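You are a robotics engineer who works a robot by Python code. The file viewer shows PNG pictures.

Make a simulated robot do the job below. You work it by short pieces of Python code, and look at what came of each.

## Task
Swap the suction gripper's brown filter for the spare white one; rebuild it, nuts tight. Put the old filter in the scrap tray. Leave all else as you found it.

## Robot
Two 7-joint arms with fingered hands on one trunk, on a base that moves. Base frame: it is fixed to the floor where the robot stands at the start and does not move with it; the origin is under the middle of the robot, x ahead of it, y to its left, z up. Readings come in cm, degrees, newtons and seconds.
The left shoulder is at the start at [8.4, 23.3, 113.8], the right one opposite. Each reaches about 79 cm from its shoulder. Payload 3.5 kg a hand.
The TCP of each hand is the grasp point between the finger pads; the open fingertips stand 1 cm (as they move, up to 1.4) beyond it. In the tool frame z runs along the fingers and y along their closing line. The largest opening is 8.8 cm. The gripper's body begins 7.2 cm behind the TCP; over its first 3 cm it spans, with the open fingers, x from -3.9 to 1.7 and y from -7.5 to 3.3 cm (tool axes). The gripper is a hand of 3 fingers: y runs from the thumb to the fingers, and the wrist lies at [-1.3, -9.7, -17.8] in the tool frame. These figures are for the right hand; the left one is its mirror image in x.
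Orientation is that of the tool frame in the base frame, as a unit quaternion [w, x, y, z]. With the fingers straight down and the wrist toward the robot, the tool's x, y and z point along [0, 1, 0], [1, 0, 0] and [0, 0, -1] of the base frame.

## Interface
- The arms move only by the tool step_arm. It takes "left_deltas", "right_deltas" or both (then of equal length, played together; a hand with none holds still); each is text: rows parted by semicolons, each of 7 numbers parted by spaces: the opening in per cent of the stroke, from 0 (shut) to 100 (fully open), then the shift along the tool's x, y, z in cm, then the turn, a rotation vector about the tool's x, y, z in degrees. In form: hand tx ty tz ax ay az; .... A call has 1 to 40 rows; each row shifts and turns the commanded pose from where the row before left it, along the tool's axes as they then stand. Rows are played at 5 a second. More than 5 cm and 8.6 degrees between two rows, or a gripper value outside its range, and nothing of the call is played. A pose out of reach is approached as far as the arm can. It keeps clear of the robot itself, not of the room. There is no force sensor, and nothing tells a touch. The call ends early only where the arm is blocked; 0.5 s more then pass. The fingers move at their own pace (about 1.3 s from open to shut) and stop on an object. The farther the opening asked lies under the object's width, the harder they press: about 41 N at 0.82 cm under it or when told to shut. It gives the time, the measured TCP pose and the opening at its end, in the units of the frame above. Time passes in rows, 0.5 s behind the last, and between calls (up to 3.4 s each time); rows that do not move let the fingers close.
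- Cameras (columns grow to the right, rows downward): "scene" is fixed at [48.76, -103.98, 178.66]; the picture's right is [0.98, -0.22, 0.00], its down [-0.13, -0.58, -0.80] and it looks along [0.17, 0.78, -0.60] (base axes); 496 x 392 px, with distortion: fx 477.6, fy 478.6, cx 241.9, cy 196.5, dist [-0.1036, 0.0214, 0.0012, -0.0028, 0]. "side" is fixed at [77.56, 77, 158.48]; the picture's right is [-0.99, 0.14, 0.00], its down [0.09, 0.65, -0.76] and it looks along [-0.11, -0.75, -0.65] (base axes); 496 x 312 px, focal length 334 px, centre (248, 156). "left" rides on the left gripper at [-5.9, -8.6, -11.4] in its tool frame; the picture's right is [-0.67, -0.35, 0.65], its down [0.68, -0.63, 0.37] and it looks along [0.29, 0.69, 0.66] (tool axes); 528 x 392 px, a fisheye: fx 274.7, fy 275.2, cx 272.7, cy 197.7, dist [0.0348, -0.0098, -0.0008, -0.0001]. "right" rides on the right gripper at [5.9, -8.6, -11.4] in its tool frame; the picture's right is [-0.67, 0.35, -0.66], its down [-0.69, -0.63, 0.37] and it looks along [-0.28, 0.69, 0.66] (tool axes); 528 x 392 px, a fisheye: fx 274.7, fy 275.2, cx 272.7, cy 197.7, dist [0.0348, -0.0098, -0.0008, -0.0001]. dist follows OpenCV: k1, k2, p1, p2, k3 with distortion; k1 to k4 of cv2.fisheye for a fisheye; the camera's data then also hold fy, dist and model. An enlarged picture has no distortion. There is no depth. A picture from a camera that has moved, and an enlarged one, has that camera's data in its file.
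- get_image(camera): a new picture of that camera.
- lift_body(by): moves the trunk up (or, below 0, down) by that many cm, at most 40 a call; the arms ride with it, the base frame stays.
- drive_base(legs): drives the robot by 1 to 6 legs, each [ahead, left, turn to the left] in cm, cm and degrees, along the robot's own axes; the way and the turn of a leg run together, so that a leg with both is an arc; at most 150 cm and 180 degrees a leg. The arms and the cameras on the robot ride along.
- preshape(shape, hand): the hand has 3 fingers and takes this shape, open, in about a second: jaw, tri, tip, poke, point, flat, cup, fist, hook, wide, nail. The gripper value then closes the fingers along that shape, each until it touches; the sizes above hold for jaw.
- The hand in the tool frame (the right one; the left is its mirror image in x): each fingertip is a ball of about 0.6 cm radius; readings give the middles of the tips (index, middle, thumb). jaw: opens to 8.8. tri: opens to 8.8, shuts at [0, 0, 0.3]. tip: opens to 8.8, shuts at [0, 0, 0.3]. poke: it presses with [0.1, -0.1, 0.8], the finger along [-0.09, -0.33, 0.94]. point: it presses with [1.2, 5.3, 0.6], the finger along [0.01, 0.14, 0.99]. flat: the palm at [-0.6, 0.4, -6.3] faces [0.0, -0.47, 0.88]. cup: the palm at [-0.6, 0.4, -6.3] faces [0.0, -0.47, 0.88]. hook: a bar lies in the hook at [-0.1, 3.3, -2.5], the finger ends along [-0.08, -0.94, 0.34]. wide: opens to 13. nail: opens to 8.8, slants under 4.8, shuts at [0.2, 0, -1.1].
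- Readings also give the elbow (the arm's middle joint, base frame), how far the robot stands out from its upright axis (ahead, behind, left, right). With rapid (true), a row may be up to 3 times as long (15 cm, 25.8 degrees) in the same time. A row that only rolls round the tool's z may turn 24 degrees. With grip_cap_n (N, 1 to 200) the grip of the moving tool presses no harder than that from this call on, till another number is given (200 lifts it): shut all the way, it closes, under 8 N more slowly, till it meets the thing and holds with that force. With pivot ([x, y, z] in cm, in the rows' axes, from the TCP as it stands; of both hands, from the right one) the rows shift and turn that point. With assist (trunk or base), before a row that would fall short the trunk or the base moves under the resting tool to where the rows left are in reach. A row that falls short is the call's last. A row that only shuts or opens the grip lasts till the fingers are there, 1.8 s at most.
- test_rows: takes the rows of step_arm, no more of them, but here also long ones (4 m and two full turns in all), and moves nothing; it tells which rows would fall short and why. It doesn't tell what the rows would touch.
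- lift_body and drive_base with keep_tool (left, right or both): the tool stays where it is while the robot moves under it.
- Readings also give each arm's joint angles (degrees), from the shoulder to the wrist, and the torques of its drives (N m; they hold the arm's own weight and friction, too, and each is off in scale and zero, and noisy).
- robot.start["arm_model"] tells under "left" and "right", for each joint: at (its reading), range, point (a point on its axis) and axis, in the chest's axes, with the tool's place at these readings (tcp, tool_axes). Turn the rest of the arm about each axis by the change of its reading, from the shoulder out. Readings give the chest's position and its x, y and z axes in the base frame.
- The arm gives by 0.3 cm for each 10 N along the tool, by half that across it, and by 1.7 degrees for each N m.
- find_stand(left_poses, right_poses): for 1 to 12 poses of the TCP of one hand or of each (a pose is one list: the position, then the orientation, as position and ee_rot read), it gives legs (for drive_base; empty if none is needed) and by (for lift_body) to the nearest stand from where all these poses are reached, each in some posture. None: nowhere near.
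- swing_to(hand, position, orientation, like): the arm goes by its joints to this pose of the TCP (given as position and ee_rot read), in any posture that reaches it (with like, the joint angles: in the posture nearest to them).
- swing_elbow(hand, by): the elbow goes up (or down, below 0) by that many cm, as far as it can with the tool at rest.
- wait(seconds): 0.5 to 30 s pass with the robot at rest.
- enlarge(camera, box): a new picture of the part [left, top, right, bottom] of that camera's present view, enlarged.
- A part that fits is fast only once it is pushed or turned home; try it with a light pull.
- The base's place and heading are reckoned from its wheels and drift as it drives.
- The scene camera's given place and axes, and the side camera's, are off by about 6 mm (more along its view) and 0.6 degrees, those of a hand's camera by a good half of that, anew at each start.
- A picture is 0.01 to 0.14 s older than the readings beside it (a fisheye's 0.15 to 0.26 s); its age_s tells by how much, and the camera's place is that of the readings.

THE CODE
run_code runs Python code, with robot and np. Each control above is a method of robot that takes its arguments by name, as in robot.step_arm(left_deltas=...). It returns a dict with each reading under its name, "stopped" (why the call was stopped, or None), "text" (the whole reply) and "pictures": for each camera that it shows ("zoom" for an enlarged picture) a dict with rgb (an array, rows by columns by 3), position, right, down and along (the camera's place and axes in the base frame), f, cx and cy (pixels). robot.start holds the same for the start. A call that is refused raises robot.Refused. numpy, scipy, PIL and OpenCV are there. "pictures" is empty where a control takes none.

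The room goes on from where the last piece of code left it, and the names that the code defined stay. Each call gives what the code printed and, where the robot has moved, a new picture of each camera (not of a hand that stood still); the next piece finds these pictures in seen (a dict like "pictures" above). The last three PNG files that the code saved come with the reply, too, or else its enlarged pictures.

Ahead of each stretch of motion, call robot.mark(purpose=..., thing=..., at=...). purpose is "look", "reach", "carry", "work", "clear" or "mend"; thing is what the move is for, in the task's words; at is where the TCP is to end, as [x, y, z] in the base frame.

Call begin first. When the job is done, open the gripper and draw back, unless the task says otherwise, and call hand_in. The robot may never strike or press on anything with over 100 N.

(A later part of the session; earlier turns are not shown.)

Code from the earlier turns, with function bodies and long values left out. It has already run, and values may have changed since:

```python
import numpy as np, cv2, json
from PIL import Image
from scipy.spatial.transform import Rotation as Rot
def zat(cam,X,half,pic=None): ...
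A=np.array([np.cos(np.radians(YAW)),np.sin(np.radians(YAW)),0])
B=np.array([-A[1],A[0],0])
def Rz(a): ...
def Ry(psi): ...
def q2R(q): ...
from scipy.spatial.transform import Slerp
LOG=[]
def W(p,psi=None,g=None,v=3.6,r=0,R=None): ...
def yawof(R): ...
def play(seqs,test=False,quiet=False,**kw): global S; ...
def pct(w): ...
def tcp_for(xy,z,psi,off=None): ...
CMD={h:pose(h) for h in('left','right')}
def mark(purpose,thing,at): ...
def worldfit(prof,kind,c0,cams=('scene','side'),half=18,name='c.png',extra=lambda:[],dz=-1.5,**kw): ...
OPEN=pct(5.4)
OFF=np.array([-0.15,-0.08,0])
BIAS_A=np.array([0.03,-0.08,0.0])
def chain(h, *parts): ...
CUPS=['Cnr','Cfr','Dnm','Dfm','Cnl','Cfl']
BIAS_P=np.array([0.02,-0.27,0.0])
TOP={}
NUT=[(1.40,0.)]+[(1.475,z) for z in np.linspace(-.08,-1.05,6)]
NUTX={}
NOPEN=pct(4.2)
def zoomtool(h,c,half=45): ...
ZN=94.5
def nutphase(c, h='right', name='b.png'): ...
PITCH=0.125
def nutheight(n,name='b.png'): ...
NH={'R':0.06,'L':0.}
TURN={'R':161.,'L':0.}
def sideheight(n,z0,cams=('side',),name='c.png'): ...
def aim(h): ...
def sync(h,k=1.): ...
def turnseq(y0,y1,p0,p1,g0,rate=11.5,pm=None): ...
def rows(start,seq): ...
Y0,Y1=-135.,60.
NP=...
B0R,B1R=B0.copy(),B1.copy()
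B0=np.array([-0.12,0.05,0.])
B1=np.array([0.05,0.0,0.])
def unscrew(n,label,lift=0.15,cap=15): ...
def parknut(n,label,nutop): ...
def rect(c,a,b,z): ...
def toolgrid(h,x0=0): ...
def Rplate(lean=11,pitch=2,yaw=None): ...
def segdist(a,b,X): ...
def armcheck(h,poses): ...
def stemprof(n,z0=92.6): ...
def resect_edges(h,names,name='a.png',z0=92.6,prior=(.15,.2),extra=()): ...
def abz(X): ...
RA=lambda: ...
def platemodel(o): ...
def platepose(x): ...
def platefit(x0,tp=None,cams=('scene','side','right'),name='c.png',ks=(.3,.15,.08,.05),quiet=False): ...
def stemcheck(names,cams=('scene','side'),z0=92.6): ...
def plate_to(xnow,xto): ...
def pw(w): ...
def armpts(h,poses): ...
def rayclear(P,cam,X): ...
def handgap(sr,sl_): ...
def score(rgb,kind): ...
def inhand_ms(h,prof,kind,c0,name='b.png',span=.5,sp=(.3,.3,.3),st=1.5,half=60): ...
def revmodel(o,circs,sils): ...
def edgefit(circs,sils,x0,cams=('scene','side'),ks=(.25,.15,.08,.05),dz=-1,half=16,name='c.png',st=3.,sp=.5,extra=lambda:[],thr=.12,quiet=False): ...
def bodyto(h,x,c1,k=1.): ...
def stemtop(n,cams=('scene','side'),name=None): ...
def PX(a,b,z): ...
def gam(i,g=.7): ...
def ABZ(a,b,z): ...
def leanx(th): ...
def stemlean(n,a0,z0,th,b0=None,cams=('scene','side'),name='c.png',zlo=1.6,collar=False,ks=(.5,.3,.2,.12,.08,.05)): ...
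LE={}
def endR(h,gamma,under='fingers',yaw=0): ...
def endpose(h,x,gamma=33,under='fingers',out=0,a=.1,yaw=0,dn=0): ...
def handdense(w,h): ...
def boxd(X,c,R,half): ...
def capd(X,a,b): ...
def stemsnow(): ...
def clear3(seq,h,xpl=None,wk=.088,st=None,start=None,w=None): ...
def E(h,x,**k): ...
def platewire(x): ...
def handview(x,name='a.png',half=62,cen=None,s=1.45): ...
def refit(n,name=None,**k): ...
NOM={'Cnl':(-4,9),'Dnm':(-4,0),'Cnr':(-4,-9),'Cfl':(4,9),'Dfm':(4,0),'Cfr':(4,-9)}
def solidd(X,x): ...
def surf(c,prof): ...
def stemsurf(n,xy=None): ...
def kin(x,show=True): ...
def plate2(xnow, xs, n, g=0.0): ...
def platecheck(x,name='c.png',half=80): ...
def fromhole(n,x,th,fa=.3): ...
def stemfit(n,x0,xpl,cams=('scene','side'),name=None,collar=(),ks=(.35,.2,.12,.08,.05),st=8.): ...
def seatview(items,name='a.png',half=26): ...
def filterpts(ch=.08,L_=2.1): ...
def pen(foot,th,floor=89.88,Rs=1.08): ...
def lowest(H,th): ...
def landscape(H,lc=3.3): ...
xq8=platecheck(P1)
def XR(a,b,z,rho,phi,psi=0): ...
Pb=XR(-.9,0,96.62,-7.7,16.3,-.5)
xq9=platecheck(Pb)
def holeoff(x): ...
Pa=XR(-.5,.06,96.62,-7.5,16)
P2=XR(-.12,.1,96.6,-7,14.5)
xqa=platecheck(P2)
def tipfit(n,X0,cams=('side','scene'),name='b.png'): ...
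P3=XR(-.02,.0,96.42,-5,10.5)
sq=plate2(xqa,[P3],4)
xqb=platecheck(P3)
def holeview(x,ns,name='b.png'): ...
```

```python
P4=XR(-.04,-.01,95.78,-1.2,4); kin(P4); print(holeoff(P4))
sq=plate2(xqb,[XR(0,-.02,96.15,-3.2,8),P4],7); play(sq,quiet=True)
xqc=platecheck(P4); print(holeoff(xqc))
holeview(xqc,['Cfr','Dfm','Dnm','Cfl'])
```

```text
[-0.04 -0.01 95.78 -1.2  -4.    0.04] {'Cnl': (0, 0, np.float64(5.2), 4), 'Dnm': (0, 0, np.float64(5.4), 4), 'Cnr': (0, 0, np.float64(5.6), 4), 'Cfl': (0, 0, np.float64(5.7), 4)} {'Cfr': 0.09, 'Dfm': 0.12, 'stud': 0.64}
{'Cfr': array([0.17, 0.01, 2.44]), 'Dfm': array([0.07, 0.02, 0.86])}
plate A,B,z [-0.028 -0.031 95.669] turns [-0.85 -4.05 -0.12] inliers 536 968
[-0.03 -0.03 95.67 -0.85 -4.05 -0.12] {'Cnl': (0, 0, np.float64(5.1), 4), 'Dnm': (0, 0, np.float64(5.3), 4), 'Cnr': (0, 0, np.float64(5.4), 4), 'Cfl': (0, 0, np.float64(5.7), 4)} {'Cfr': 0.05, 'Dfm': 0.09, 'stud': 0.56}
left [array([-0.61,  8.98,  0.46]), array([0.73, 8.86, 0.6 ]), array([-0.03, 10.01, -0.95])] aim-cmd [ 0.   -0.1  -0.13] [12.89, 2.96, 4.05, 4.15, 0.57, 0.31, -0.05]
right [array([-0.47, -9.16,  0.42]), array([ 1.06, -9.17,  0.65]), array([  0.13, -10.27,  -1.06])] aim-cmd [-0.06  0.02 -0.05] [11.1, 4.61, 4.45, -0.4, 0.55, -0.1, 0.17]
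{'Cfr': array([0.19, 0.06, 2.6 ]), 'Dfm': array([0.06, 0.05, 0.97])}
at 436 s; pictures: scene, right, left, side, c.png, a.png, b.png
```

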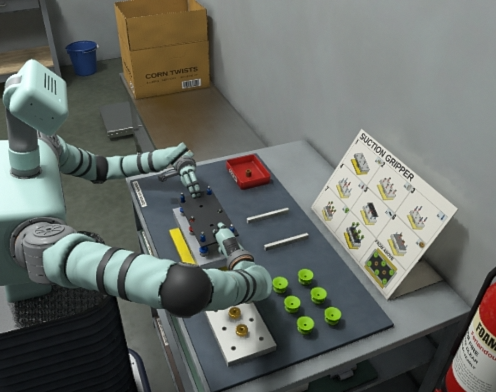

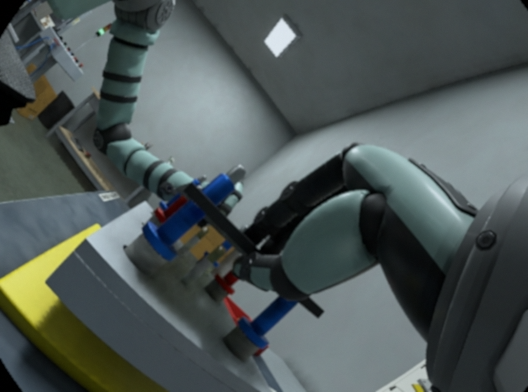

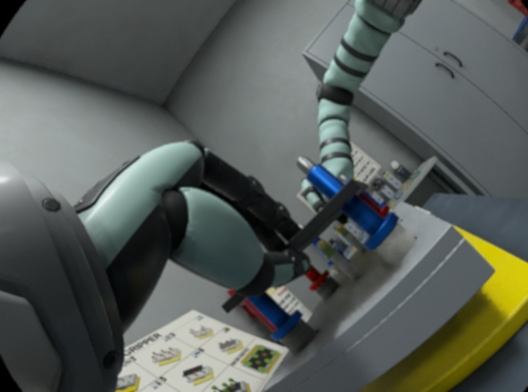

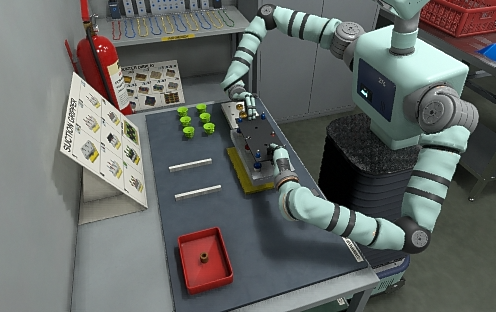

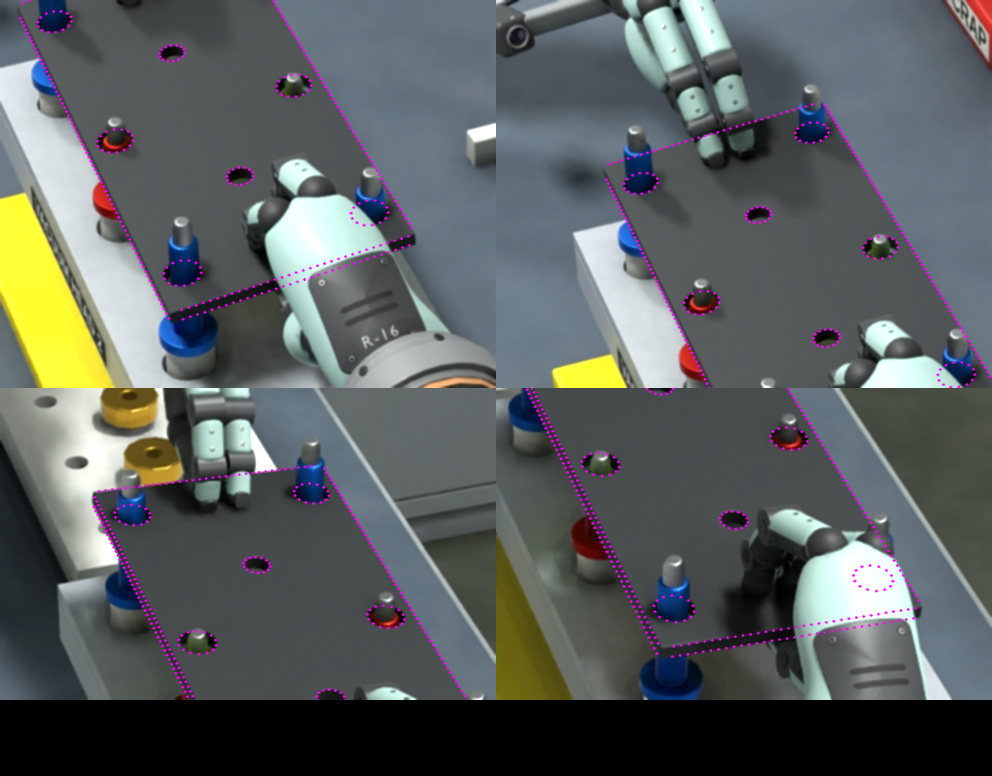

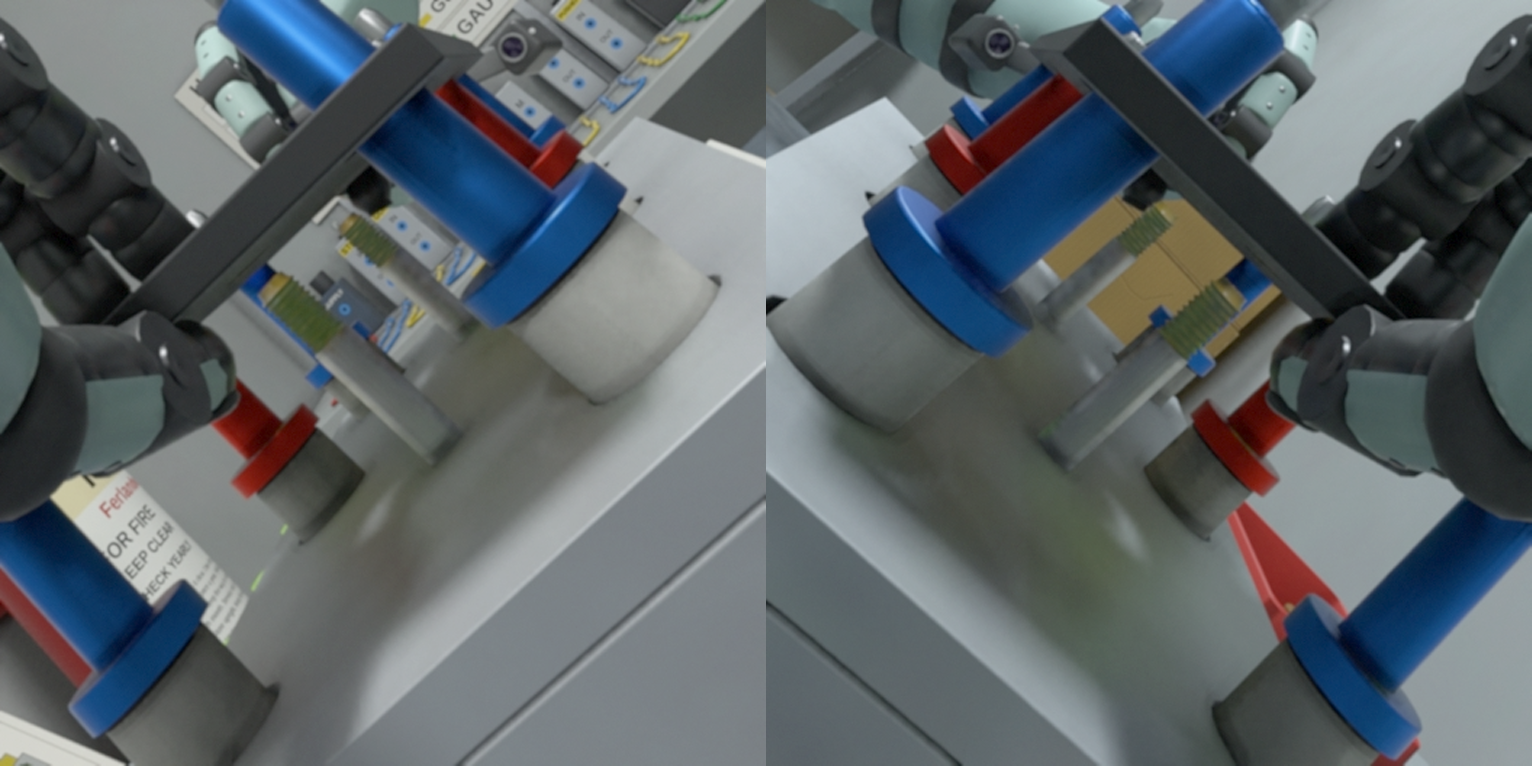

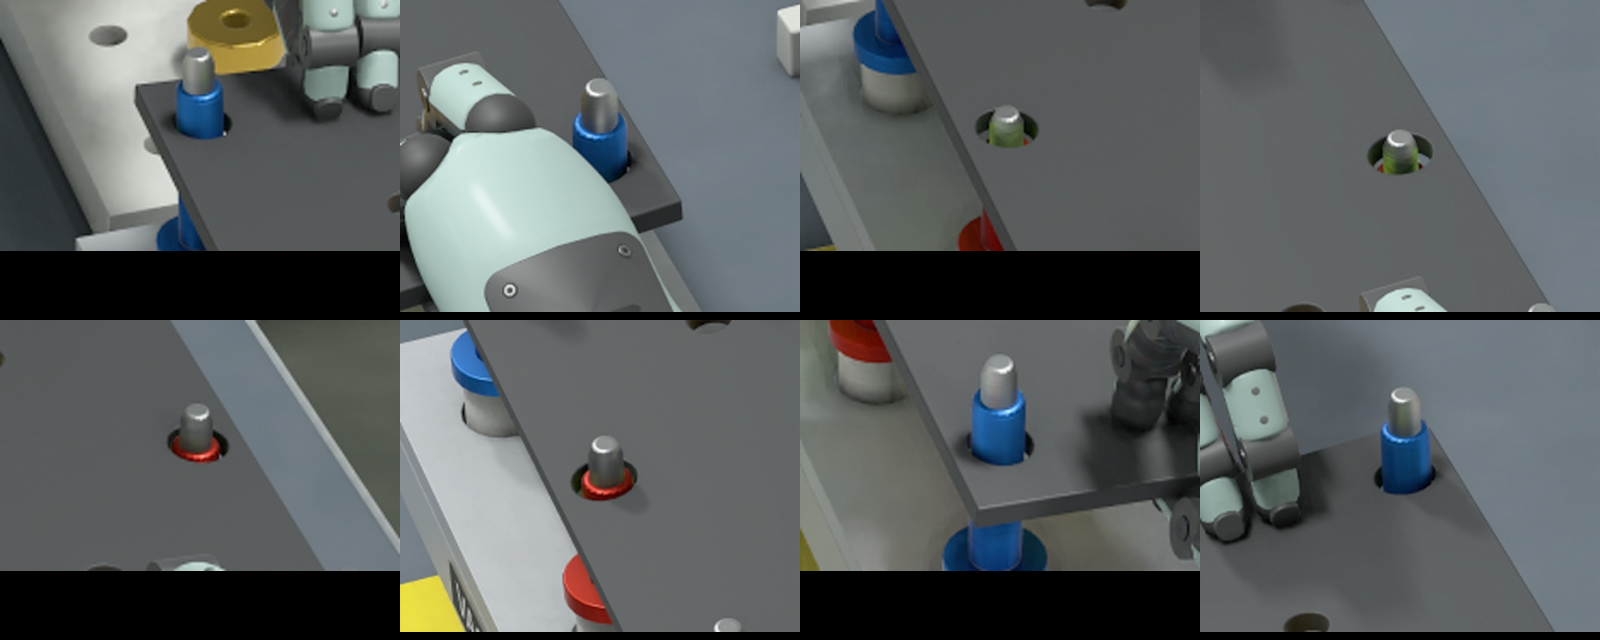

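```python
P5=XR(0,0,94.35,0,0)
sq=plate2(xqc,[XR(-.01,0,95.2,0,.5),P5],7); play(sq,quiet=True)
xqd=platecheck(P5)
holeview(xqd,['L','R','Dnm','Dfm'])
```

```text
plate A,B,z [ 0.02  -0.007 94.435] turns [-0.35  0.13 -0.05] inliers 491 1053
[ 0.02 -0.01 94.43 -0.35  0.13 -0.05] {'Cnl': (0, 0, np.float64(4.3), 0), 'Dnm': (0, 0, np.float64(4.3), 0), 'Cnr': (0, 0, np.float64(4.4), 0), 'Cfl': (0, 0, np.float64(4.2), 1)} {'Cfr': 0.08, 'Dfm': 0.11, 'stud': 0.19}
left [array([-0.55,  9.01,  0.46]), array([0.79, 8.9 , 0.59]), array([ 0.03, 10.05, -0.96])] aim-cmd [-0.04 -0.1  -0.17] [13.63, 2.61, 3.95, 3.74, 0.58, 0.25, -0.09]
right [array([-0.55, -9.11,  0.62]), array([ 0.96, -9.04,  0.8 ]), array([  0.05, -10.12,  -0.93])] aim-cmd [-0.06 -0.03 -0.08] [11.36, 4.58, 4.54, 0.19, 0.54, -0.08, 0.13]
at 438 s; pictures: scene, right, left, side, c.png, a.png, b.png
```

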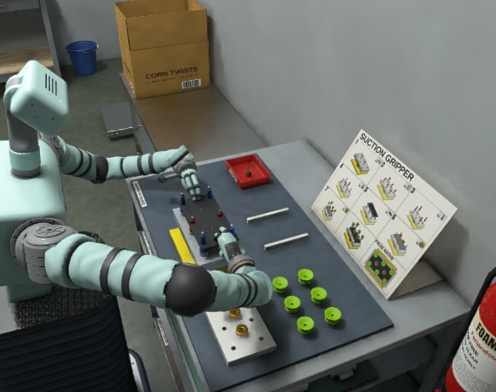

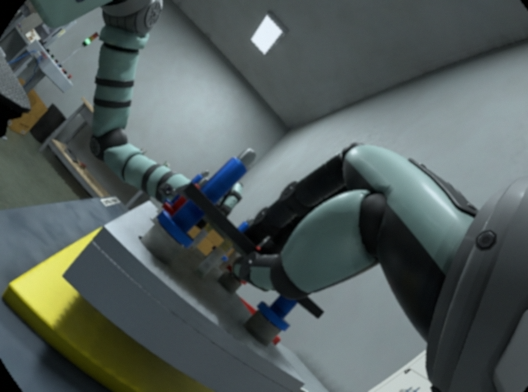

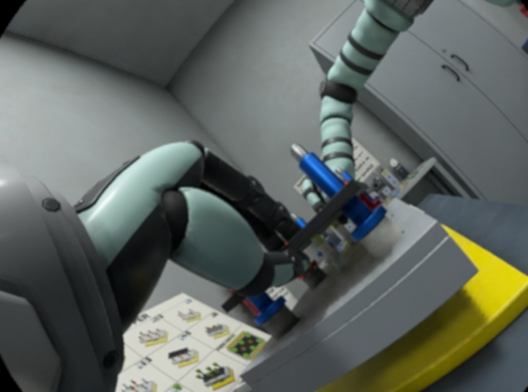

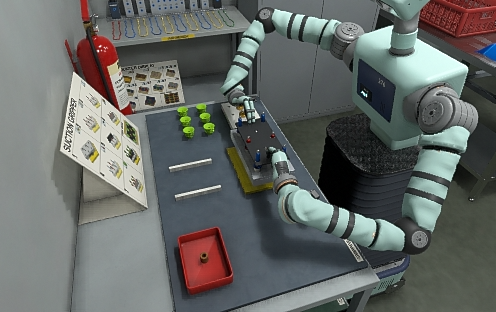

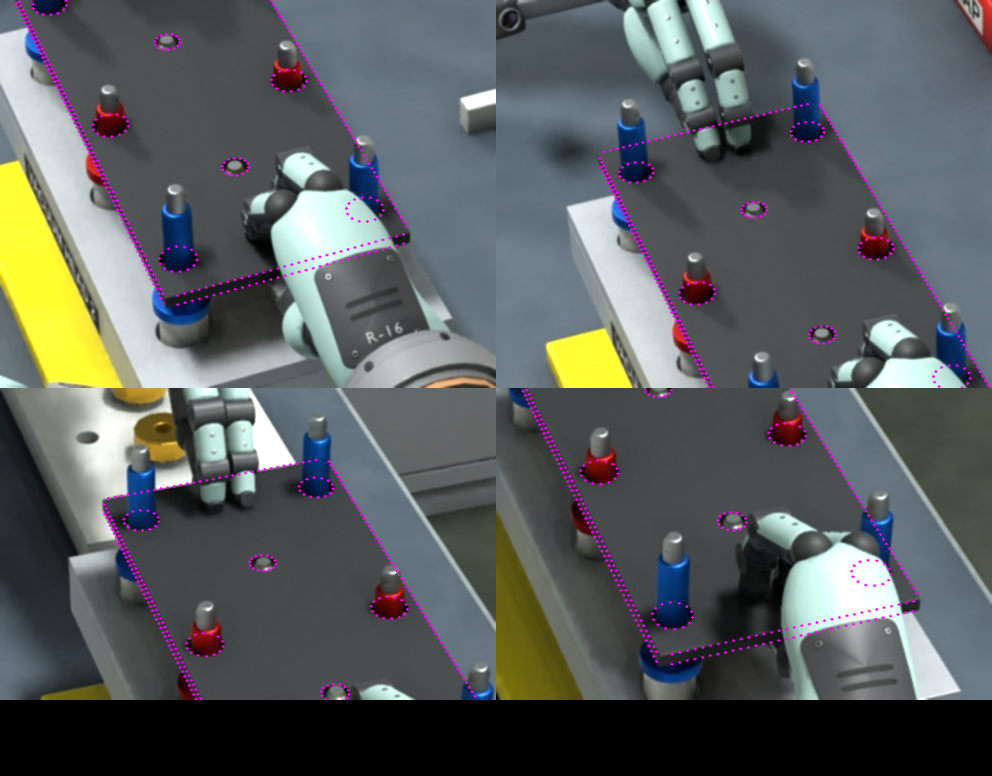

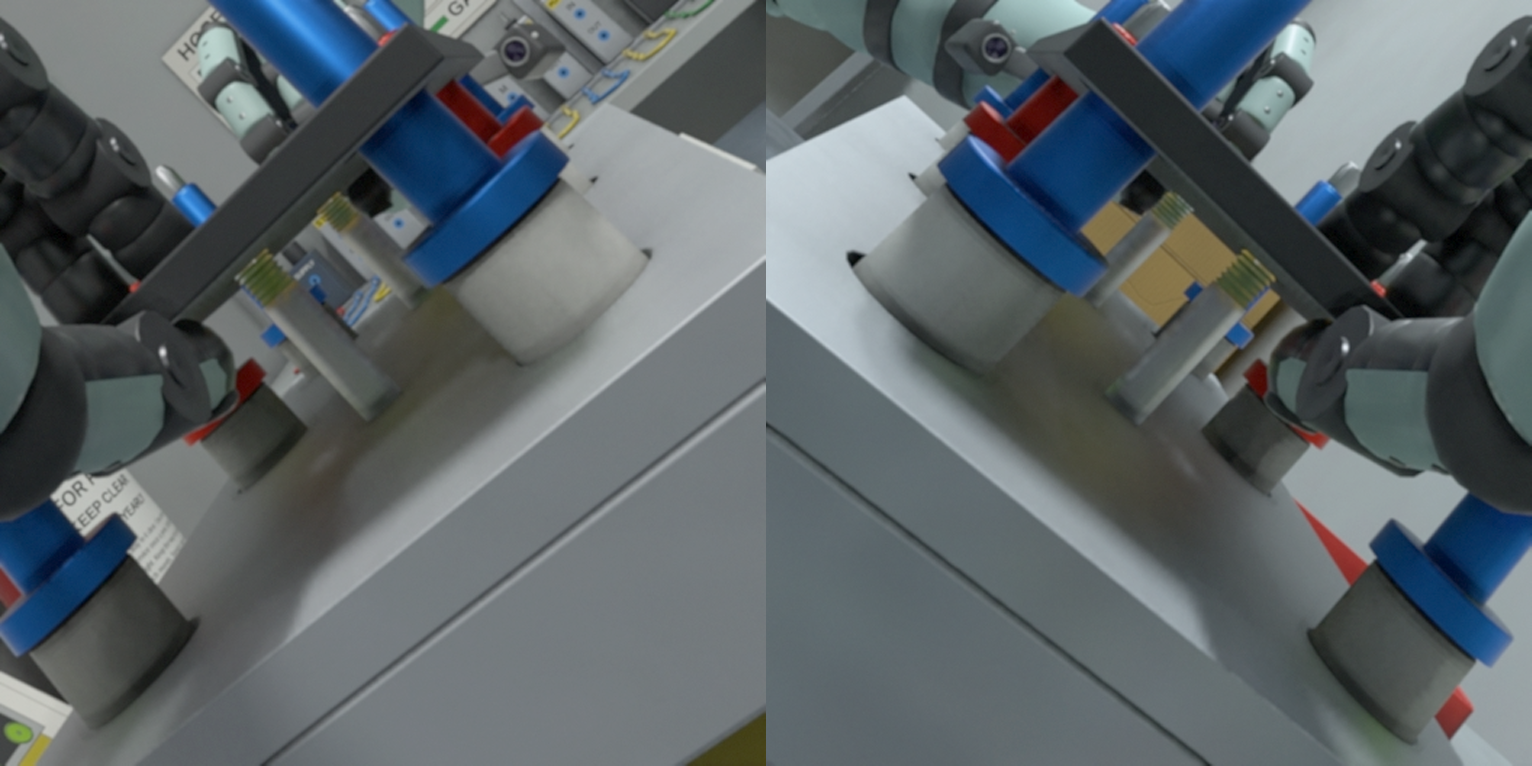

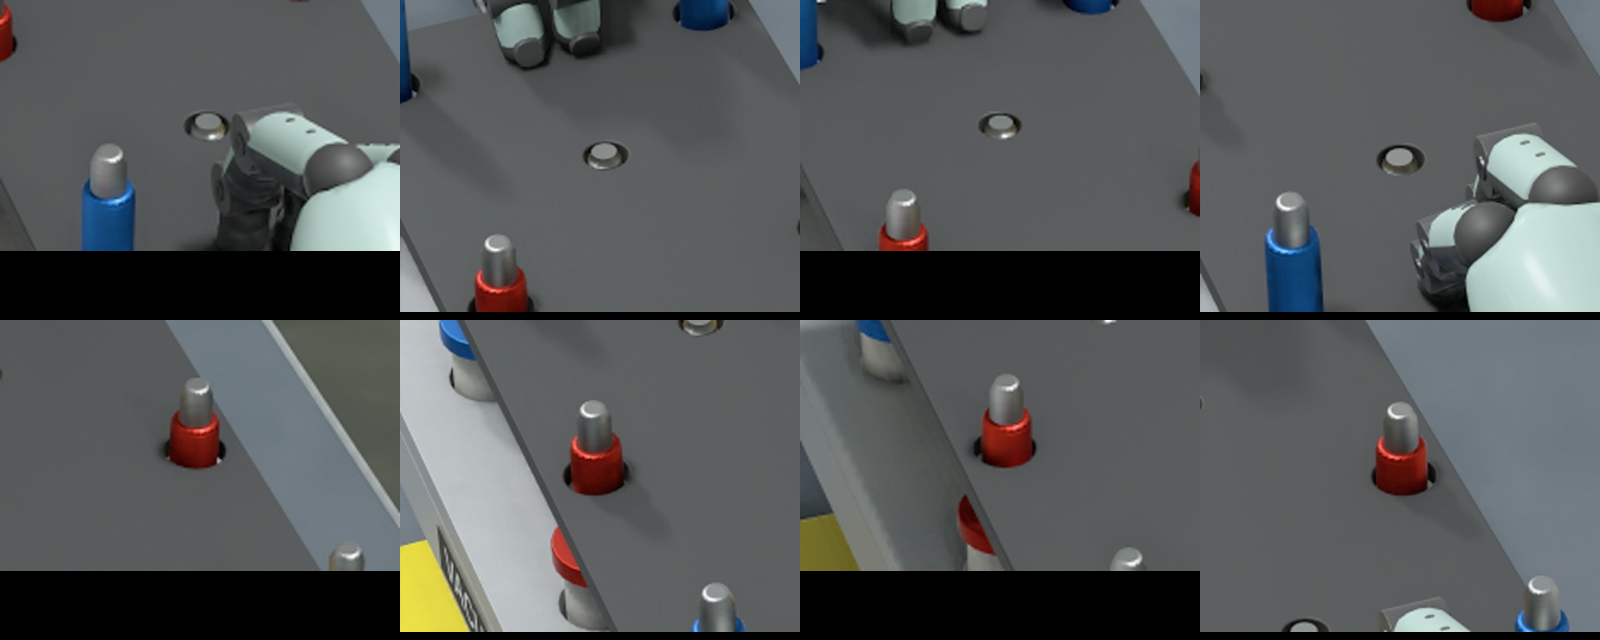

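```python
P6=XR(0,0,93.07,0,0)
sq=plate2(xqd,[P6],6); play(sq,quiet=True)
xqe=platecheck(P6)
for n in CUPS: LE.pop(n,None)
for h in('left','right'):
    for w in(1.6,2.0,2.3): print(h,w,clear3([(*CMD[h],pct(w))],h,xqe,start=(*CMD[h],pct(w))))
```

```text
plate A,B,z [-0.015 -0.025 93.098] turns [0.02 0.29 0.04] inliers 470 996
[-0.02 -0.03 93.1   0.02  0.29  0.04] {'Cnl': (0, -1, np.float64(3.0), 1), 'Dnm': (0, -1, np.float64(3.0), 1), 'Cnr': (0, -1, np.float64(3.0), 1), 'Cfl': (0, 0, np.float64(2.9), 1)} {'Cfr': 0.08, 'Dfm': 0.11, 'stud': 0.2}
left [array([-0.66,  9.07,  0.28]), array([0.75, 8.97, 0.56]), array([-0.07, 10.12, -1.13])] aim-cmd [-0.04 -0.11 -0.18] [11.68, 2.57, 3.1, 3.27, -0.16, -0.1, -0.14]
right [array([-0.6 , -8.93,  0.37]), array([ 0.86, -9.  ,  0.64]), array([ -0.05, -10.09,  -1.09])] aim-cmd [-0.06 -0.02 -0.06] [10.16, 3.77, 3.31, 0.13, -0.12, 0.15, 0.15]
left 1.6 {'plate': (-0.2, 0, 't2'), 'head': (0.75, 0, 't2'), 'Cfl': (1.49, 0, 'm7'), 'Cnl': (1.77, 0, 'i3'), 'low': (2.98, 0, 'cam')}
left 2.0 {'plate': (-0.03, 0, 't2'), 'head': (0.58, 0, 't2'), 'Cfl': (1.48, 0, 'm7'), 'Cnl': (1.74, 0, 'i3'), 'studL': (2.91, 0, 'i0')}
left 2.3 {'plate': (0.09, 0, 't2'), 'head': (0.46, 0, 't2'), 'Cfl': (1.47, 0, 'm7'), 'Cnl': (1.73, 0, 'i3'), 'studL': (2.84, 0, 'i0')}
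right 1.6 {'plate': (-0.06, 0, 't2'), 'head': (0.6, 0, 't2'), 'Cfr': (1.52, 0, 'm7'), 'Cnr': (1.76, 0, 'i3'), 'low': (2.74, 0, 'cam')}
right 2.0 {'plate': (0.09, 0, 't2'), 'head': (0.43, 0, 't2'), 'Cfr': (1.51, 0, 'm7'), 'Cnr': (1.74, 0, 'i3'), 'low': (2.74, 0, 'cam')}
right 2.3 {'plate': (0.21, 0, 't2'), 'head': (0.31, 0, 't2'), 'Cfr': (1.5, 0, 'm7'), 'Cnr': (1.72, 0, 'i3'), 'low': (2.74, 0, 'cam')}
at 439 s; pictures: scene, right, left, side, c.png, a.png
```

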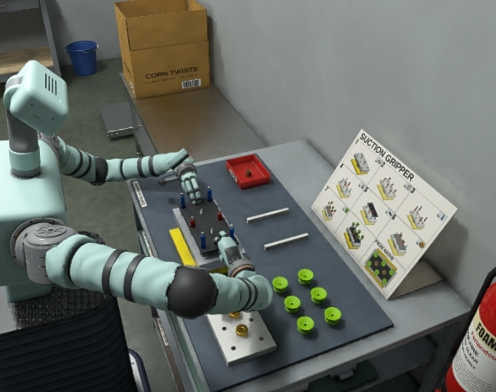

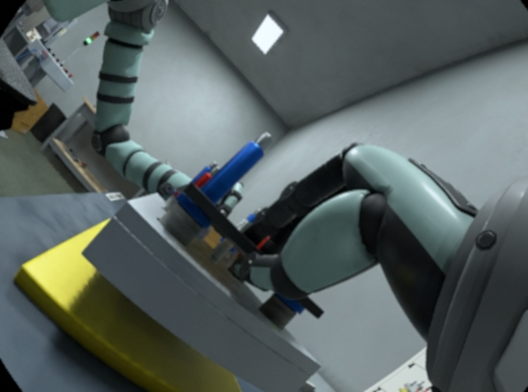

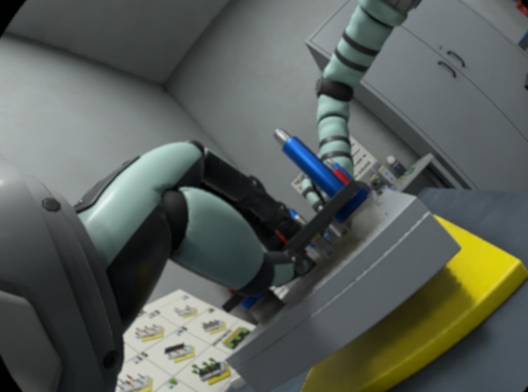

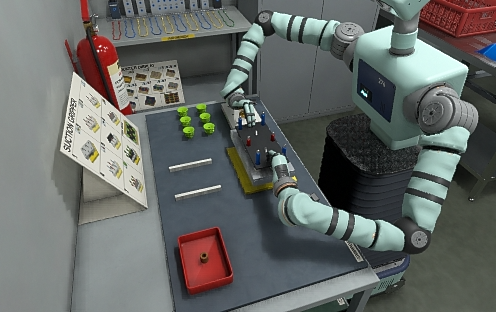

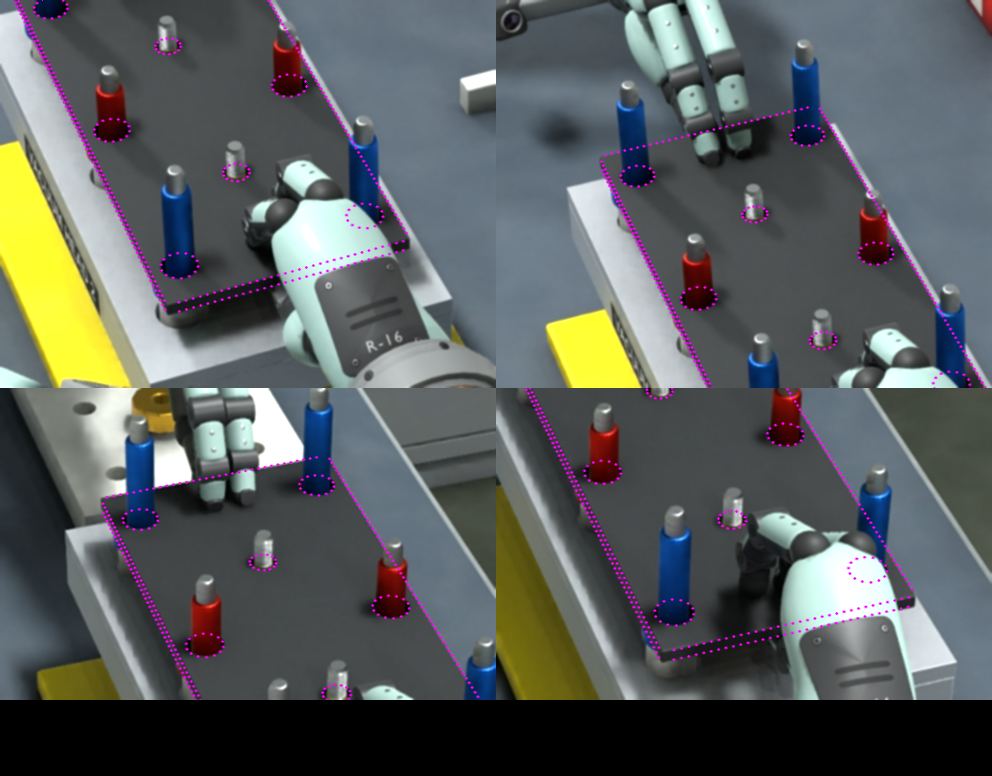

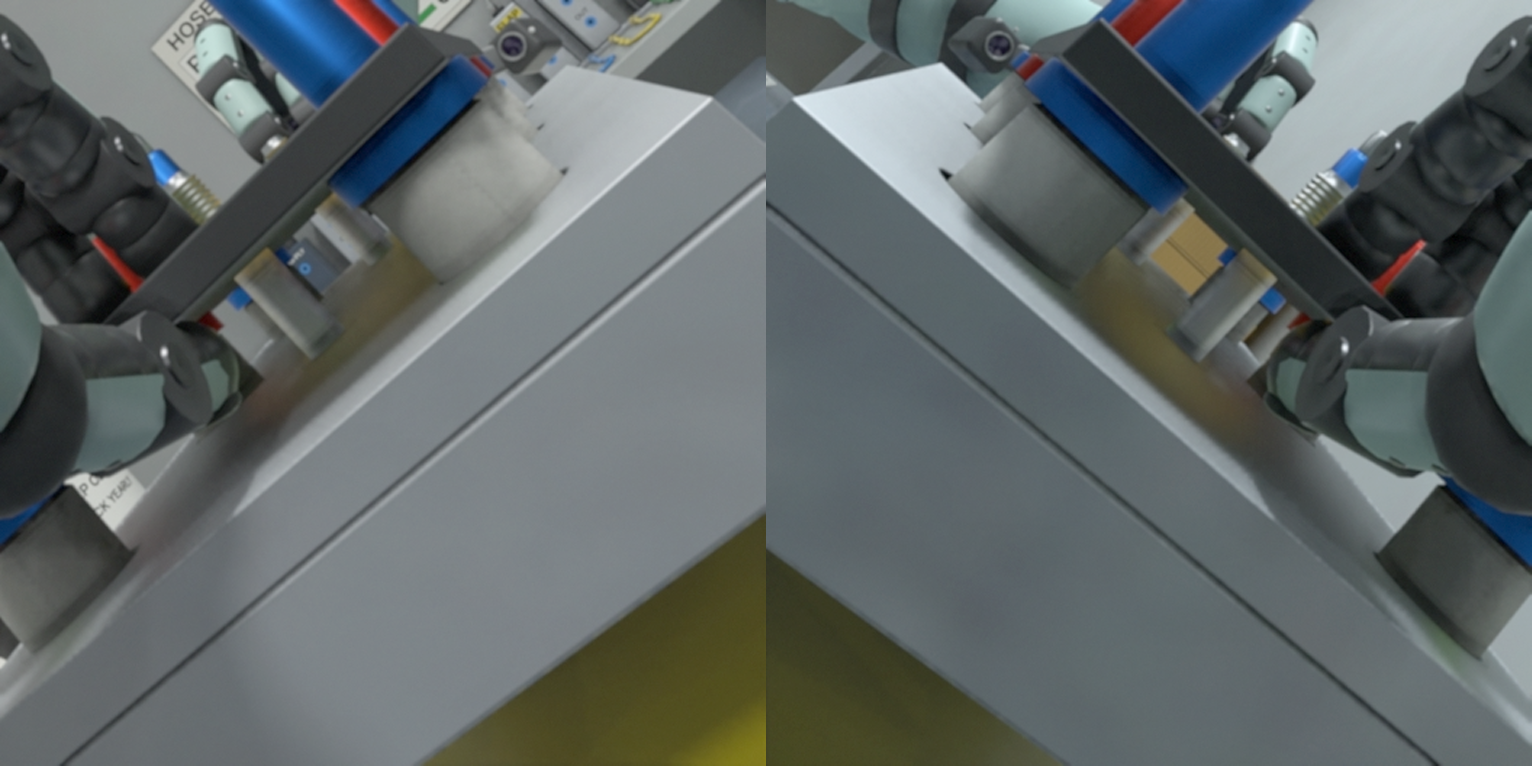

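```python
print(OFF,NOPEN,OPEN,B0,B1,B0R,B1R,Y0,Y1,ZN,PITCH,NH,TURN,NUTX,NP,BIAS_A,BIAS_P)
for i in range(30,71):
    l=LOG[i]; R=q2R(l['right_ee_rot']); print(i,l['time_s'],np.array(l['right_position']),l['right_width'],'yaw %.0f'%yawof(R),l['right_fingertips'],[round(q) for q in l['right_joint angles']])
```

```text
[-0.15 -0.08  0.  ] 47.72727272727273 61.36363636363636 [-0.12  0.05  0.  ] [0.05 0.   0.  ] [-0.1  -0.07  0.  ] [ 0.04 -0.06  0.  ] -135.0 60.0 94.5 0.125 {'R': 0.5627083333333334, 'L': 0.5419583333333332} {'R': 1636.0, 'L': 1560.0} {'L': array([61.241,  0.472, 94.703,  0.001,  0.008]), 'R': array([62.693, -8.407, 94.7  , -0.002,  0.006])} {'R': array([ 64.537, -36.273,  86.73 ,  -0.002,  -0.015]), 'L': array([ 64.02 , -30.809,  86.721,   0.005,   0.017])} [ 0.03 -0.08  0.  ] [ 0.02 -0.27  0.  ]
30 93.5 [62.57 -8.31 94.49] 1.97 yaw 50 [[0.48, 1.64, 0.38], [-0.95, 1.53, 0.32], [0.08, -1.83, 0.3]] [111, 63, -101, 123, -127, 48, -135]
31 100.9 [62.98 -8.4  94.33] 2.15 yaw -110 [[0.48, 1.74, 0.33], [-0.98, 1.74, 0.44], [-0.06, -1.69, 0.17]] [113, 28, -98, 79, -118, 139, -46]
32 105.6 [62.61 -8.37 94.51] 2.01 yaw 50 [[0.56, 1.73, 0.24], [-1.02, 1.54, 0.43], [0.06, -1.79, 0.39]] [110, 63, -100, 123, -127, 49, -136]
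33 112.8 [62.67 -8.42 94.48] 2.16 yaw -110 [[0.61, 1.78, 0.35], [-0.95, 1.62, 0.37], [-0.04, -1.82, 0.23]] [112, 28, -97, 79, -120, 140, -46]
34 117.5 [62.77 -8.52 94.47] 2.12 yaw 50 [[0.48, 1.68, 0.28], [-0.95, 1.62, 0.37], [0.0, -1.87, 0.16]] [111, 63, -100, 123, -127, 48, -135]
35 125.0 [62.85 -8.44 94.54] 2.27 yaw -110 [[0.57, 1.8, 0.4], [-1.0, 1.72, 0.34], [0.07, -1.8, 0.23]] [112, 28, -97, 79, -120, 141, -47]
36 129.9 [62.73 -8.38 94.55] 2.13 yaw 50 [[0.43, 1.7, 0.42], [-0.89, 1.69, 0.31], [-0.07, -1.78, 0.26]] [111, 64, -99, 124, -127, 50, -136]
37 137.4 [62.87 -8.43 94.33] 2.25 yaw -110 [[0.43, 1.73, 0.31], [-0.86, 1.84, 0.32], [0.1, -1.81, 0.26]] [112, 28, -96, 79, -121, 141, -47]
38 142.1 [62.51 -8.35 94.62] 2.14 yaw 50 [[0.48, 1.54, 0.26], [-0.94, 1.71, 0.26], [-0.1, -1.73, 0.19]] [111, 63, -100, 123, -126, 49, -136]
39 149.4 [62.9  -8.37 94.38] 2.37 yaw -110 [[0.47, 1.79, 0.36], [-0.98, 1.73, 0.31], [0.06, -1.73, 0.25]] [112, 28, -97, 79, -120, 140, -46]
40 154.3 [62.6  -8.37 94.52] 2.21 yaw 50 [[0.57, 1.61, 0.27], [-0.87, 1.69, 0.31], [0.06, -1.74, 0.27]] [110, 64, -99, 124, -127, 50, -137]
41 161.5 [62.87 -8.27 94.42] 2.42 yaw -109 [[0.53, 1.92, 0.27], [-0.87, 1.69, 0.31], [0.02, -1.78, 0.18]] [112, 28, -97, 79, -120, 141, -47]
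42 166.2 [62.76 -8.53 94.48] 2.19 yaw 50 [[0.51, 1.81, 0.27], [-0.83, 1.63, 0.29], [-0.02, -1.82, 0.24]] [110, 64, -99, 123, -127, 49, -136]
43 173.7 [62.87 -8.41 94.51] 2.44 yaw -110 [[0.54, 1.8, 0.28], [-0.91, 1.79, 0.35], [-0.02, -1.82, 0.24]] [112, 28, -96, 79, -122, 142, -47]
44 178.4 [62.7  -8.47 94.5 ] 2.14 yaw 50 [[0.45, 1.74, 0.37], [-0.88, 1.68, 0.29], [-0.02, -1.82, 0.24]] [109, 64, -98, 123, -127, 50, -137]
45 185.6 [62.82 -8.51 94.53] 2.33 yaw -110 [[0.45, 1.74, 0.37], [-1.02, 1.73, 0.3], [-0.02, -1.82, 0.24]] [112, 28, -97, 79, -121, 141, -47]
46 190.5 [62.69 -8.36 94.65] 2.22 yaw 50 [[0.54, 1.55, 0.31], [-1.0, 1.62, 0.29], [-0.05, -1.88, 0.15]] [108, 63, -98, 123, -128, 50, -137]
47 197.4 [62.75 -8.48 95.05] 2.33 yaw -135 [[0.49, 1.81, 0.26], [-1.0, 1.62, 0.29], [0.01, -1.77, 0.18]] [108, 30, -91, 72, -116, 145, -30]
48 202.3 [62.72 -8.4  95.2 ] 2.11 yaw 60 [[0.64, 1.59, 0.27], [-1.0, 1.62, 0.29], [0.01, -1.77, 0.18]] [112, 64, -102, 120, -114, 41, -152]
49 206.9 [ 64.57 -36.22  86.63] 2.07 yaw 15 [[0.64, 1.59, 0.27], [-0.96, 1.62, 0.3], [0.01, -1.77, 0.18]] [94, 100, -112, 128, -147, 39, -122]
50 208.4 [ 64.58 -36.19  86.68] 4.07 yaw 15 [[0.46, 2.66, 0.34], [-0.9, 2.67, 0.31], [-0.02, -2.85, 0.31]] [94, 100, -112, 128, -146, 40, -122]
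51 214.0 [61.18  0.71 96.5 ] 4.11 yaw -135 [[0.46, 2.66, 0.34], [-0.9, 2.67, 0.31], [-0.02, -2.85, 0.31]] [118, 12, -103, 52, -100, 143, -34]
52 216.5 [61.67  0.13 94.47] 1.9 yaw -135 [[0.52, 1.49, 0.27], [-0.93, 1.67, 0.35], [0.14, -1.62, 0.14]] [116, 12, -102, 52, -101, 140, -32]
53 218.3 [61.59  0.47 94.71] 1.84 yaw -95 [[0.62, 1.36, 0.26], [-0.93, 1.67, 0.35], [0.29, -1.61, 0.2]] [123, 11, -107, 65, -107, 130, -55]
54 222.0 [60.88  0.68 94.67] 2.13 yaw 60 [[0.62, 1.36, 0.26], [-0.93, 1.67, 0.35], [0.01, -1.84, 0.19]] [118, 47, -104, 113, -118, 40, -136]
55 229.3 [61.55  0.46 94.64] 2.37 yaw -135 [[0.52, 1.83, 0.27], [-1.09, 1.75, 0.33], [-0.01, -1.76, 0.22]] [115, 10, -103, 51, -102, 142, -34]
56 233.8 [61.23  0.57 94.51] 2.25 yaw 60 [[0.64, 1.68, 0.28], [-0.87, 1.62, 0.38], [-0.01, -1.79, 0.17]] [118, 47, -105, 113, -118, 39, -136]
57 241.1 [61.37  0.53 94.7 ] 2.43 yaw -135 [[0.55, 1.8, 0.33], [-1.03, 1.79, 0.32], [-0.01, -1.79, 0.17]] [115, 10, -104, 51, -100, 140, -33]
58 245.5 [61.19  0.35 94.72] 2.29 yaw 60 [[0.59, 1.83, 0.31], [-0.94, 1.83, 0.25], [-0.15, -1.77, 0.25]] [118, 48, -104, 114, -118, 41, -137]
59 252.4 [61.36  0.36 94.83] 2.21 yaw -135 [[0.49, 1.69, 0.3], [-0.99, 1.7, 0.27], [-0.01, -1.74, 0.26]] [115, 11, -102, 51, -102, 141, -33]
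60 256.8 [61.18  0.5  94.81] 2.17 yaw 60 [[0.49, 1.69, 0.3], [-0.94, 1.67, 0.32], [-0.03, -1.82, 0.13]] [118, 47, -104, 113, -118, 40, -137]
61 263.8 [61.37  0.4  94.81] 2.25 yaw -135 [[0.49, 1.69, 0.3], [-1.04, 1.8, 0.4], [0.02, -1.95, 0.18]] [116, 11, -102, 52, -100, 141, -32]
62 267.9 [61.18  0.55 94.77] 2.24 yaw 60 [[0.49, 1.69, 0.3], [-0.91, 1.69, 0.31], [-0.1, -1.82, 0.27]] [118, 48, -104, 114, -119, 40, -136]
63 275.0 [61.4   0.24 94.69] 2.37 yaw -135 [[0.64, 1.64, 0.27], [-0.91, 1.69, 0.31], [0.05, -1.92, 0.24]] [115, 11, -103, 51, -101, 141, -33]
64 279.2 [61.07  0.45 94.92] 2.05 yaw 60 [[0.54, 1.74, 0.39], [-0.83, 1.69, 0.46], [-0.09, -1.82, 0.19]] [118, 48, -104, 114, -119, 40, -136]
65 285.8 [61.44  0.21 94.88] 2.42 yaw -135 [[0.55, 1.7, 0.24], [-0.92, 1.68, 0.3], [0.01, -1.81, 0.21]] [116, 11, -104, 51, -100, 140, -33]
66 290.1 [61.    0.36 95.03] 2.16 yaw 60 [[0.55, 1.7, 0.31], [-0.99, 1.64, 0.3], [0.01, -1.81, 0.21]] [118, 48, -104, 114, -119, 40, -135]
67 297.0 [61.54  0.26 95.06] 2.13 yaw -135 [[0.54, 1.75, 0.42], [-0.97, 1.7, 0.37], [0.01, -1.81, 0.21]] [117, 11, -104, 51, -99, 141, -33]
68 301.3 [61.16  0.5  95.33] 2.06 yaw 60 [[0.48, 1.57, 0.39], [-0.84, 1.69, 0.35], [-0.25, -1.81, 0.13]] [119, 48, -104, 114, -117, 40, -137]
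69 303.0 [61.23  0.55 96.51] 2.07 yaw 60 [[0.48, 1.57, 0.39], [-0.91, 1.71, 0.35], [-0.07, -1.8, 0.16]] [120, 48, -104, 114, -114, 41, -139]
70 306.9 [ 63.89 -30.6   86.84] 2.11 yaw 15 [[0.54, 1.63, 0.33], [-0.91, 1.71, 0.35], [0.16, -1.82, 0.28]] [103, 92, -119, 132, -156, 48, -108]
at 439 s; pictures: none, as the robot has not moved
```

```python
for k in 'LR':
    x=worldfit(NUT,'brass',NP[k][:3],cams=('scene','side'),dz=-.5,half=14,name=None); print(k,x[:3]-NP[k][:3])
SEQ={}
p,R=CMD['left']; p=p-[0,0,.03]
SEQ['left']=chain('left',pct(2.1),[W(p+B*3.5,v=1.1,r=(.5,2)),W(p+B*16-A*4+[0,0,4.5],g=pct(4))])
p,R=CMD['right']; p=p-[0,0,.0]; hovN=tcp_for(NP['L'],88.9,15)+[.1,.15,0]; mid=Slerp([0,1],Rot.from_matrix([R,Ry(15)]))
SEQ['right']=chain('right',pct(2.1),[W(p-B*3.5,v=1.1,r=(.5,2)),W(ABZ(-.5,-20,97),R=mid(.3).as_matrix(),r=(2,3)),W(hovN+[0,0,5],R=Ry(15),g=NOPEN,r=(3,3)),W(hovN,v=1.6)])
for h in SEQ:
    print(h,len(SEQ[h]),clear3(SEQ[h][1:],h,xqe,start=SEQ[h][0])); print(clear3(SEQ[h][6:],h,xqe,start=SEQ[h][5]))
armcheck('right',[(s[0],s[1]) for s in SEQ['right'][4::3]]+[SEQ['right'][-1][:2]])
ext=[(np.array([61.25,.46,101.]),Ry(60),0.),(np.array([61.25,.46,95.]),Ry(60),0.)]+[(np.array([61.25,.46,95.]),Ry(y),0.) for y in(0,-60,-135)]
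print(robot.test_rows(right_deltas=rows(CMD['right'],SEQ['right']+ext))['text'][:400])
```

```text
world [ 64.018 -30.798  86.734] [0.75 1.26] [(102, 0.017, 0.0), (78, 0.011, -0.002)] sd [0.01  0.007 0.006] [0.37 0.9 ]
L [-0.002  0.011  0.013]
world [ 64.534 -36.268  86.748] [-1.74 -0.1 ] [(219, 0.016, -0.007), (34, 0.011, 0.0)] sd [0.01  0.006 0.011] [0.78 0.87]
R [-0.003  0.005  0.018]
left 11 {'plate': (0.09, 0, 't2'), 'head': (0.52, 1, 't2'), 'Cfl': (1.57, 0, 'm7'), 'Cnl': (1.86, 0, 'i3'), 'low': (2.95, 2, 'cam')}
{'low': (4.09, 0, 'cam'), 'plate': (4.14, 0, 'i0'), 'head': (4.35, 0, 't2'), 'Cnl': (5.11, 0, 'i0'), 'Cfl': (5.88, 0, 'm1')}
right 22 {'plate': (0.22, 0, 't2'), 'head': (0.39, 0, 't2'), 'low': (1.05, 20, 'i0'), 'Cfr': (1.6, 0, 'm7'), 'Cnr': (1.86, 0, 'i3')}
{'low': (1.05, 15, 'i0'), 'plate': (2.98, 0, 'i0'), 'head': (3.39, 0, 't2'), 'Cfr': (4.55, 0, 'm1'), 'Cnr': (4.7, 0, 'i0')}
[ 64.1 -17.3  93.6] [  91.   70. -118.   91. -118.  -83. -119.] 0.0 elbow [ 51. -49. 115.] wrist [ 68. -37.  95.] forearm axis to barbs (np.float64(25.1), 'Cfr')
[ 64.5 -21.5  95.8] [ 102.   85. -126.  105. -123.  -61. -120.] 0.0 elbow [ 46. -53. 120.] wrist [ 64. -41. 101.] forearm axis to barbs (np.float64(28.2), 'Cnr')
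[ 64.6 -25.2  96.2] [ 116.   97. -134.  118. -134.  -30. -117.] 0.0 elbow [ 40. -56. 122.] wrist [ 59. -42. 106.] forearm axis to barbs (np.float64(29.8), 'Cnr')
[ 64.4 -27.4  95.3] [ 132.  101. -144.  128. -119.    5. -139.] 0.02 elbow [ 38. -57. 123.] wrist [ 56. -40. 109.] forearm axis to barbs (np.float64(28.6), 'Cnr')
[ 64.3 -29.3  94.1] [ 127.   98. -133.  133. -139.   39. -121.] 0.0 elbow [ 40. -56. 124.] wrist [ 55. -36. 111.] forearm axis to barbs (np.float64(25.9), 'Cnr')
[ 64.2 -30.5  91.4] [ 124.   93. -133.  133. -145.   47. -113.] 0.0 elbow [ 42. -55. 124.] wrist [ 55. -34. 109.] forearm axis to barbs (np.float64(23.9), 'Cnr')
[ 64.2 -30.5  88.9] [ 118.   91. -132.  132. -152.   46. -107.] 0.0 elbow [ 43. -54. 124.] wrist [ 55. -34. 107.] forearm axis to barbs (np.float64(22.8), 'Cnr')
right hand would fall short: row 14, 15, 16 (row 14: joint 3, 5 at its end (1 is at the shoulder); short by 0.4 cm and 4.0 degrees; another posture of the arm reaches the last pose; with assist the robot looks for a place from which the rows are in reach)
right fingertips at the last pose, as now bent (base frame): [[61.2, -0.3, 94.5], [60.1, 0.7, 94.6], [62.1, 1.4, 94.6]]
at 439 s; pictures: scene, side, 1630_zoom.png, 1632_zoom.png, 1634_zoom.png
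```

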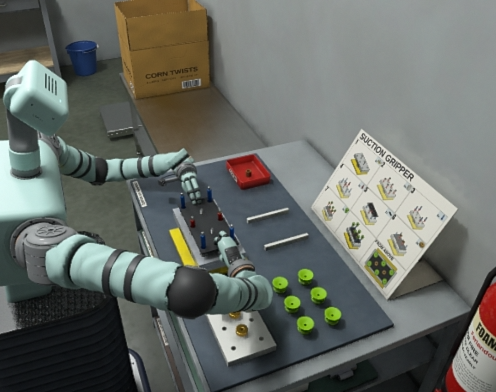

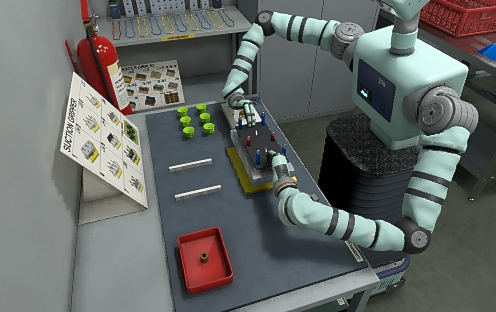

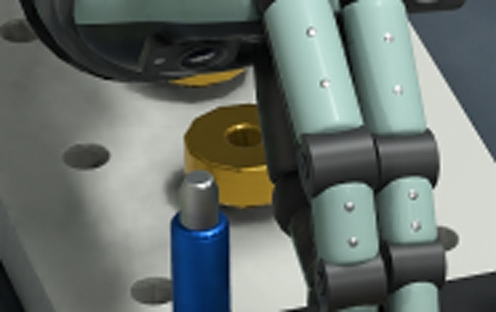

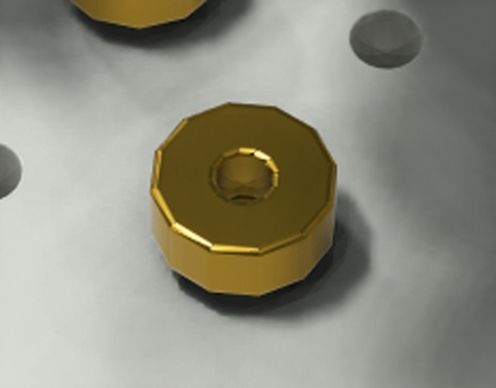

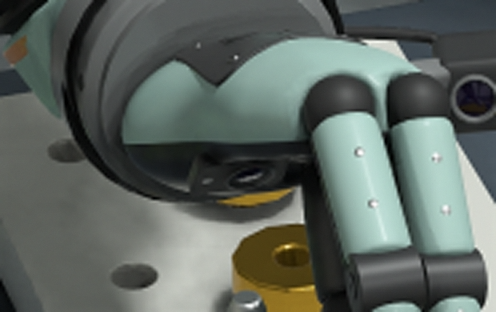

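```python
p,R=CMD['right']; OK=[]
for zt in(98,101):
  for da in(0,3):
    for py in(-20,0,20):
        Rm=Rz(py)@mid(.55).as_matrix()
        sq=chain('right',pct(2.1),[W(p-B*3.5,v=1.1,r=(.5,2)),W(ABZ(-.5+da,-20.5,zt),R=Rm,r=(3,3)),W(hovN+[0,0,5],R=Ry(15),g=NOPEN,r=(3,3)),W(hovN,v=1.6)])
        t=robot.test_rows(right_deltas=rows(CMD['right'],sq+ext))['text']; print(zt,da,py,len(sq),t[:110].replace('\n',' '))
        if t.startswith('every'): OK.append((len(sq),zt,da,py,sq))
```

```text
98 0 -20 23 every row is in reach right fingertips at the last pose, as now bent (base frame): [[61.2, -0.2, 94.5], [60.1,
98 0 0 22 right hand would fall short: row 14 (row 14: joint 3 at its end (1 is at the shoulder); short by 0.8 cm and 5.
98 0 20 22 right hand would fall short: row 13, 14, 15, 16, 17, 18, 19, 20, 21, 22, 23 (row 13: joint 3, 5 at its end (1 
98 3 -20 22 every row is in reach right fingertips at the last pose, as now bent (base frame): [[61.2, -0.3, 94.5], [60.1,
98 3 0 22 every row is in reach right fingertips at the last pose, as now bent (base frame): [[61.1, -0.2, 94.5], [60.1,
98 3 20 22 right hand would fall short: row 13, 14, 15, 16, 17, 18, 19, 20, 21, 22, 23 (row 13: joint 3, 5 at its end (1 
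101 0 -20 23 every row is in reach right fingertips at the last pose, as now bent (base frame): [[61.2, -0.3, 94.5], [60.1,
101 0 0 22 right hand would fall short: row 13, 14, 15, 16, 17, 18, 19, 20, 21, 22 (row 13: joint 3, 5 at its end (1 is a
101 0 20 22 right hand would fall short: row 12, 13, 14, 15, 16, 17, 18, 19, 20, 21, 22, 23 (row 12: joint 3, 5 at its end
101 3 -20 23 every row is in reach right fingertips at the last pose, as now bent (base frame): [[61.2, -0.3, 94.5], [60.1,
101 3 0 22 right hand would fall short: row 14, 15, 16, 17, 18, 19, 20, 21, 22, 23 (row 14: joint 3, 5 at its end (1 is a
101 3 20 22 right hand would fall short: row 13, 14, 15, 16, 17, 18, 19, 20, 21, 22, 23 (row 13: joint 3, 5 at its end (1
at 439 s; pictures: scene, side
```

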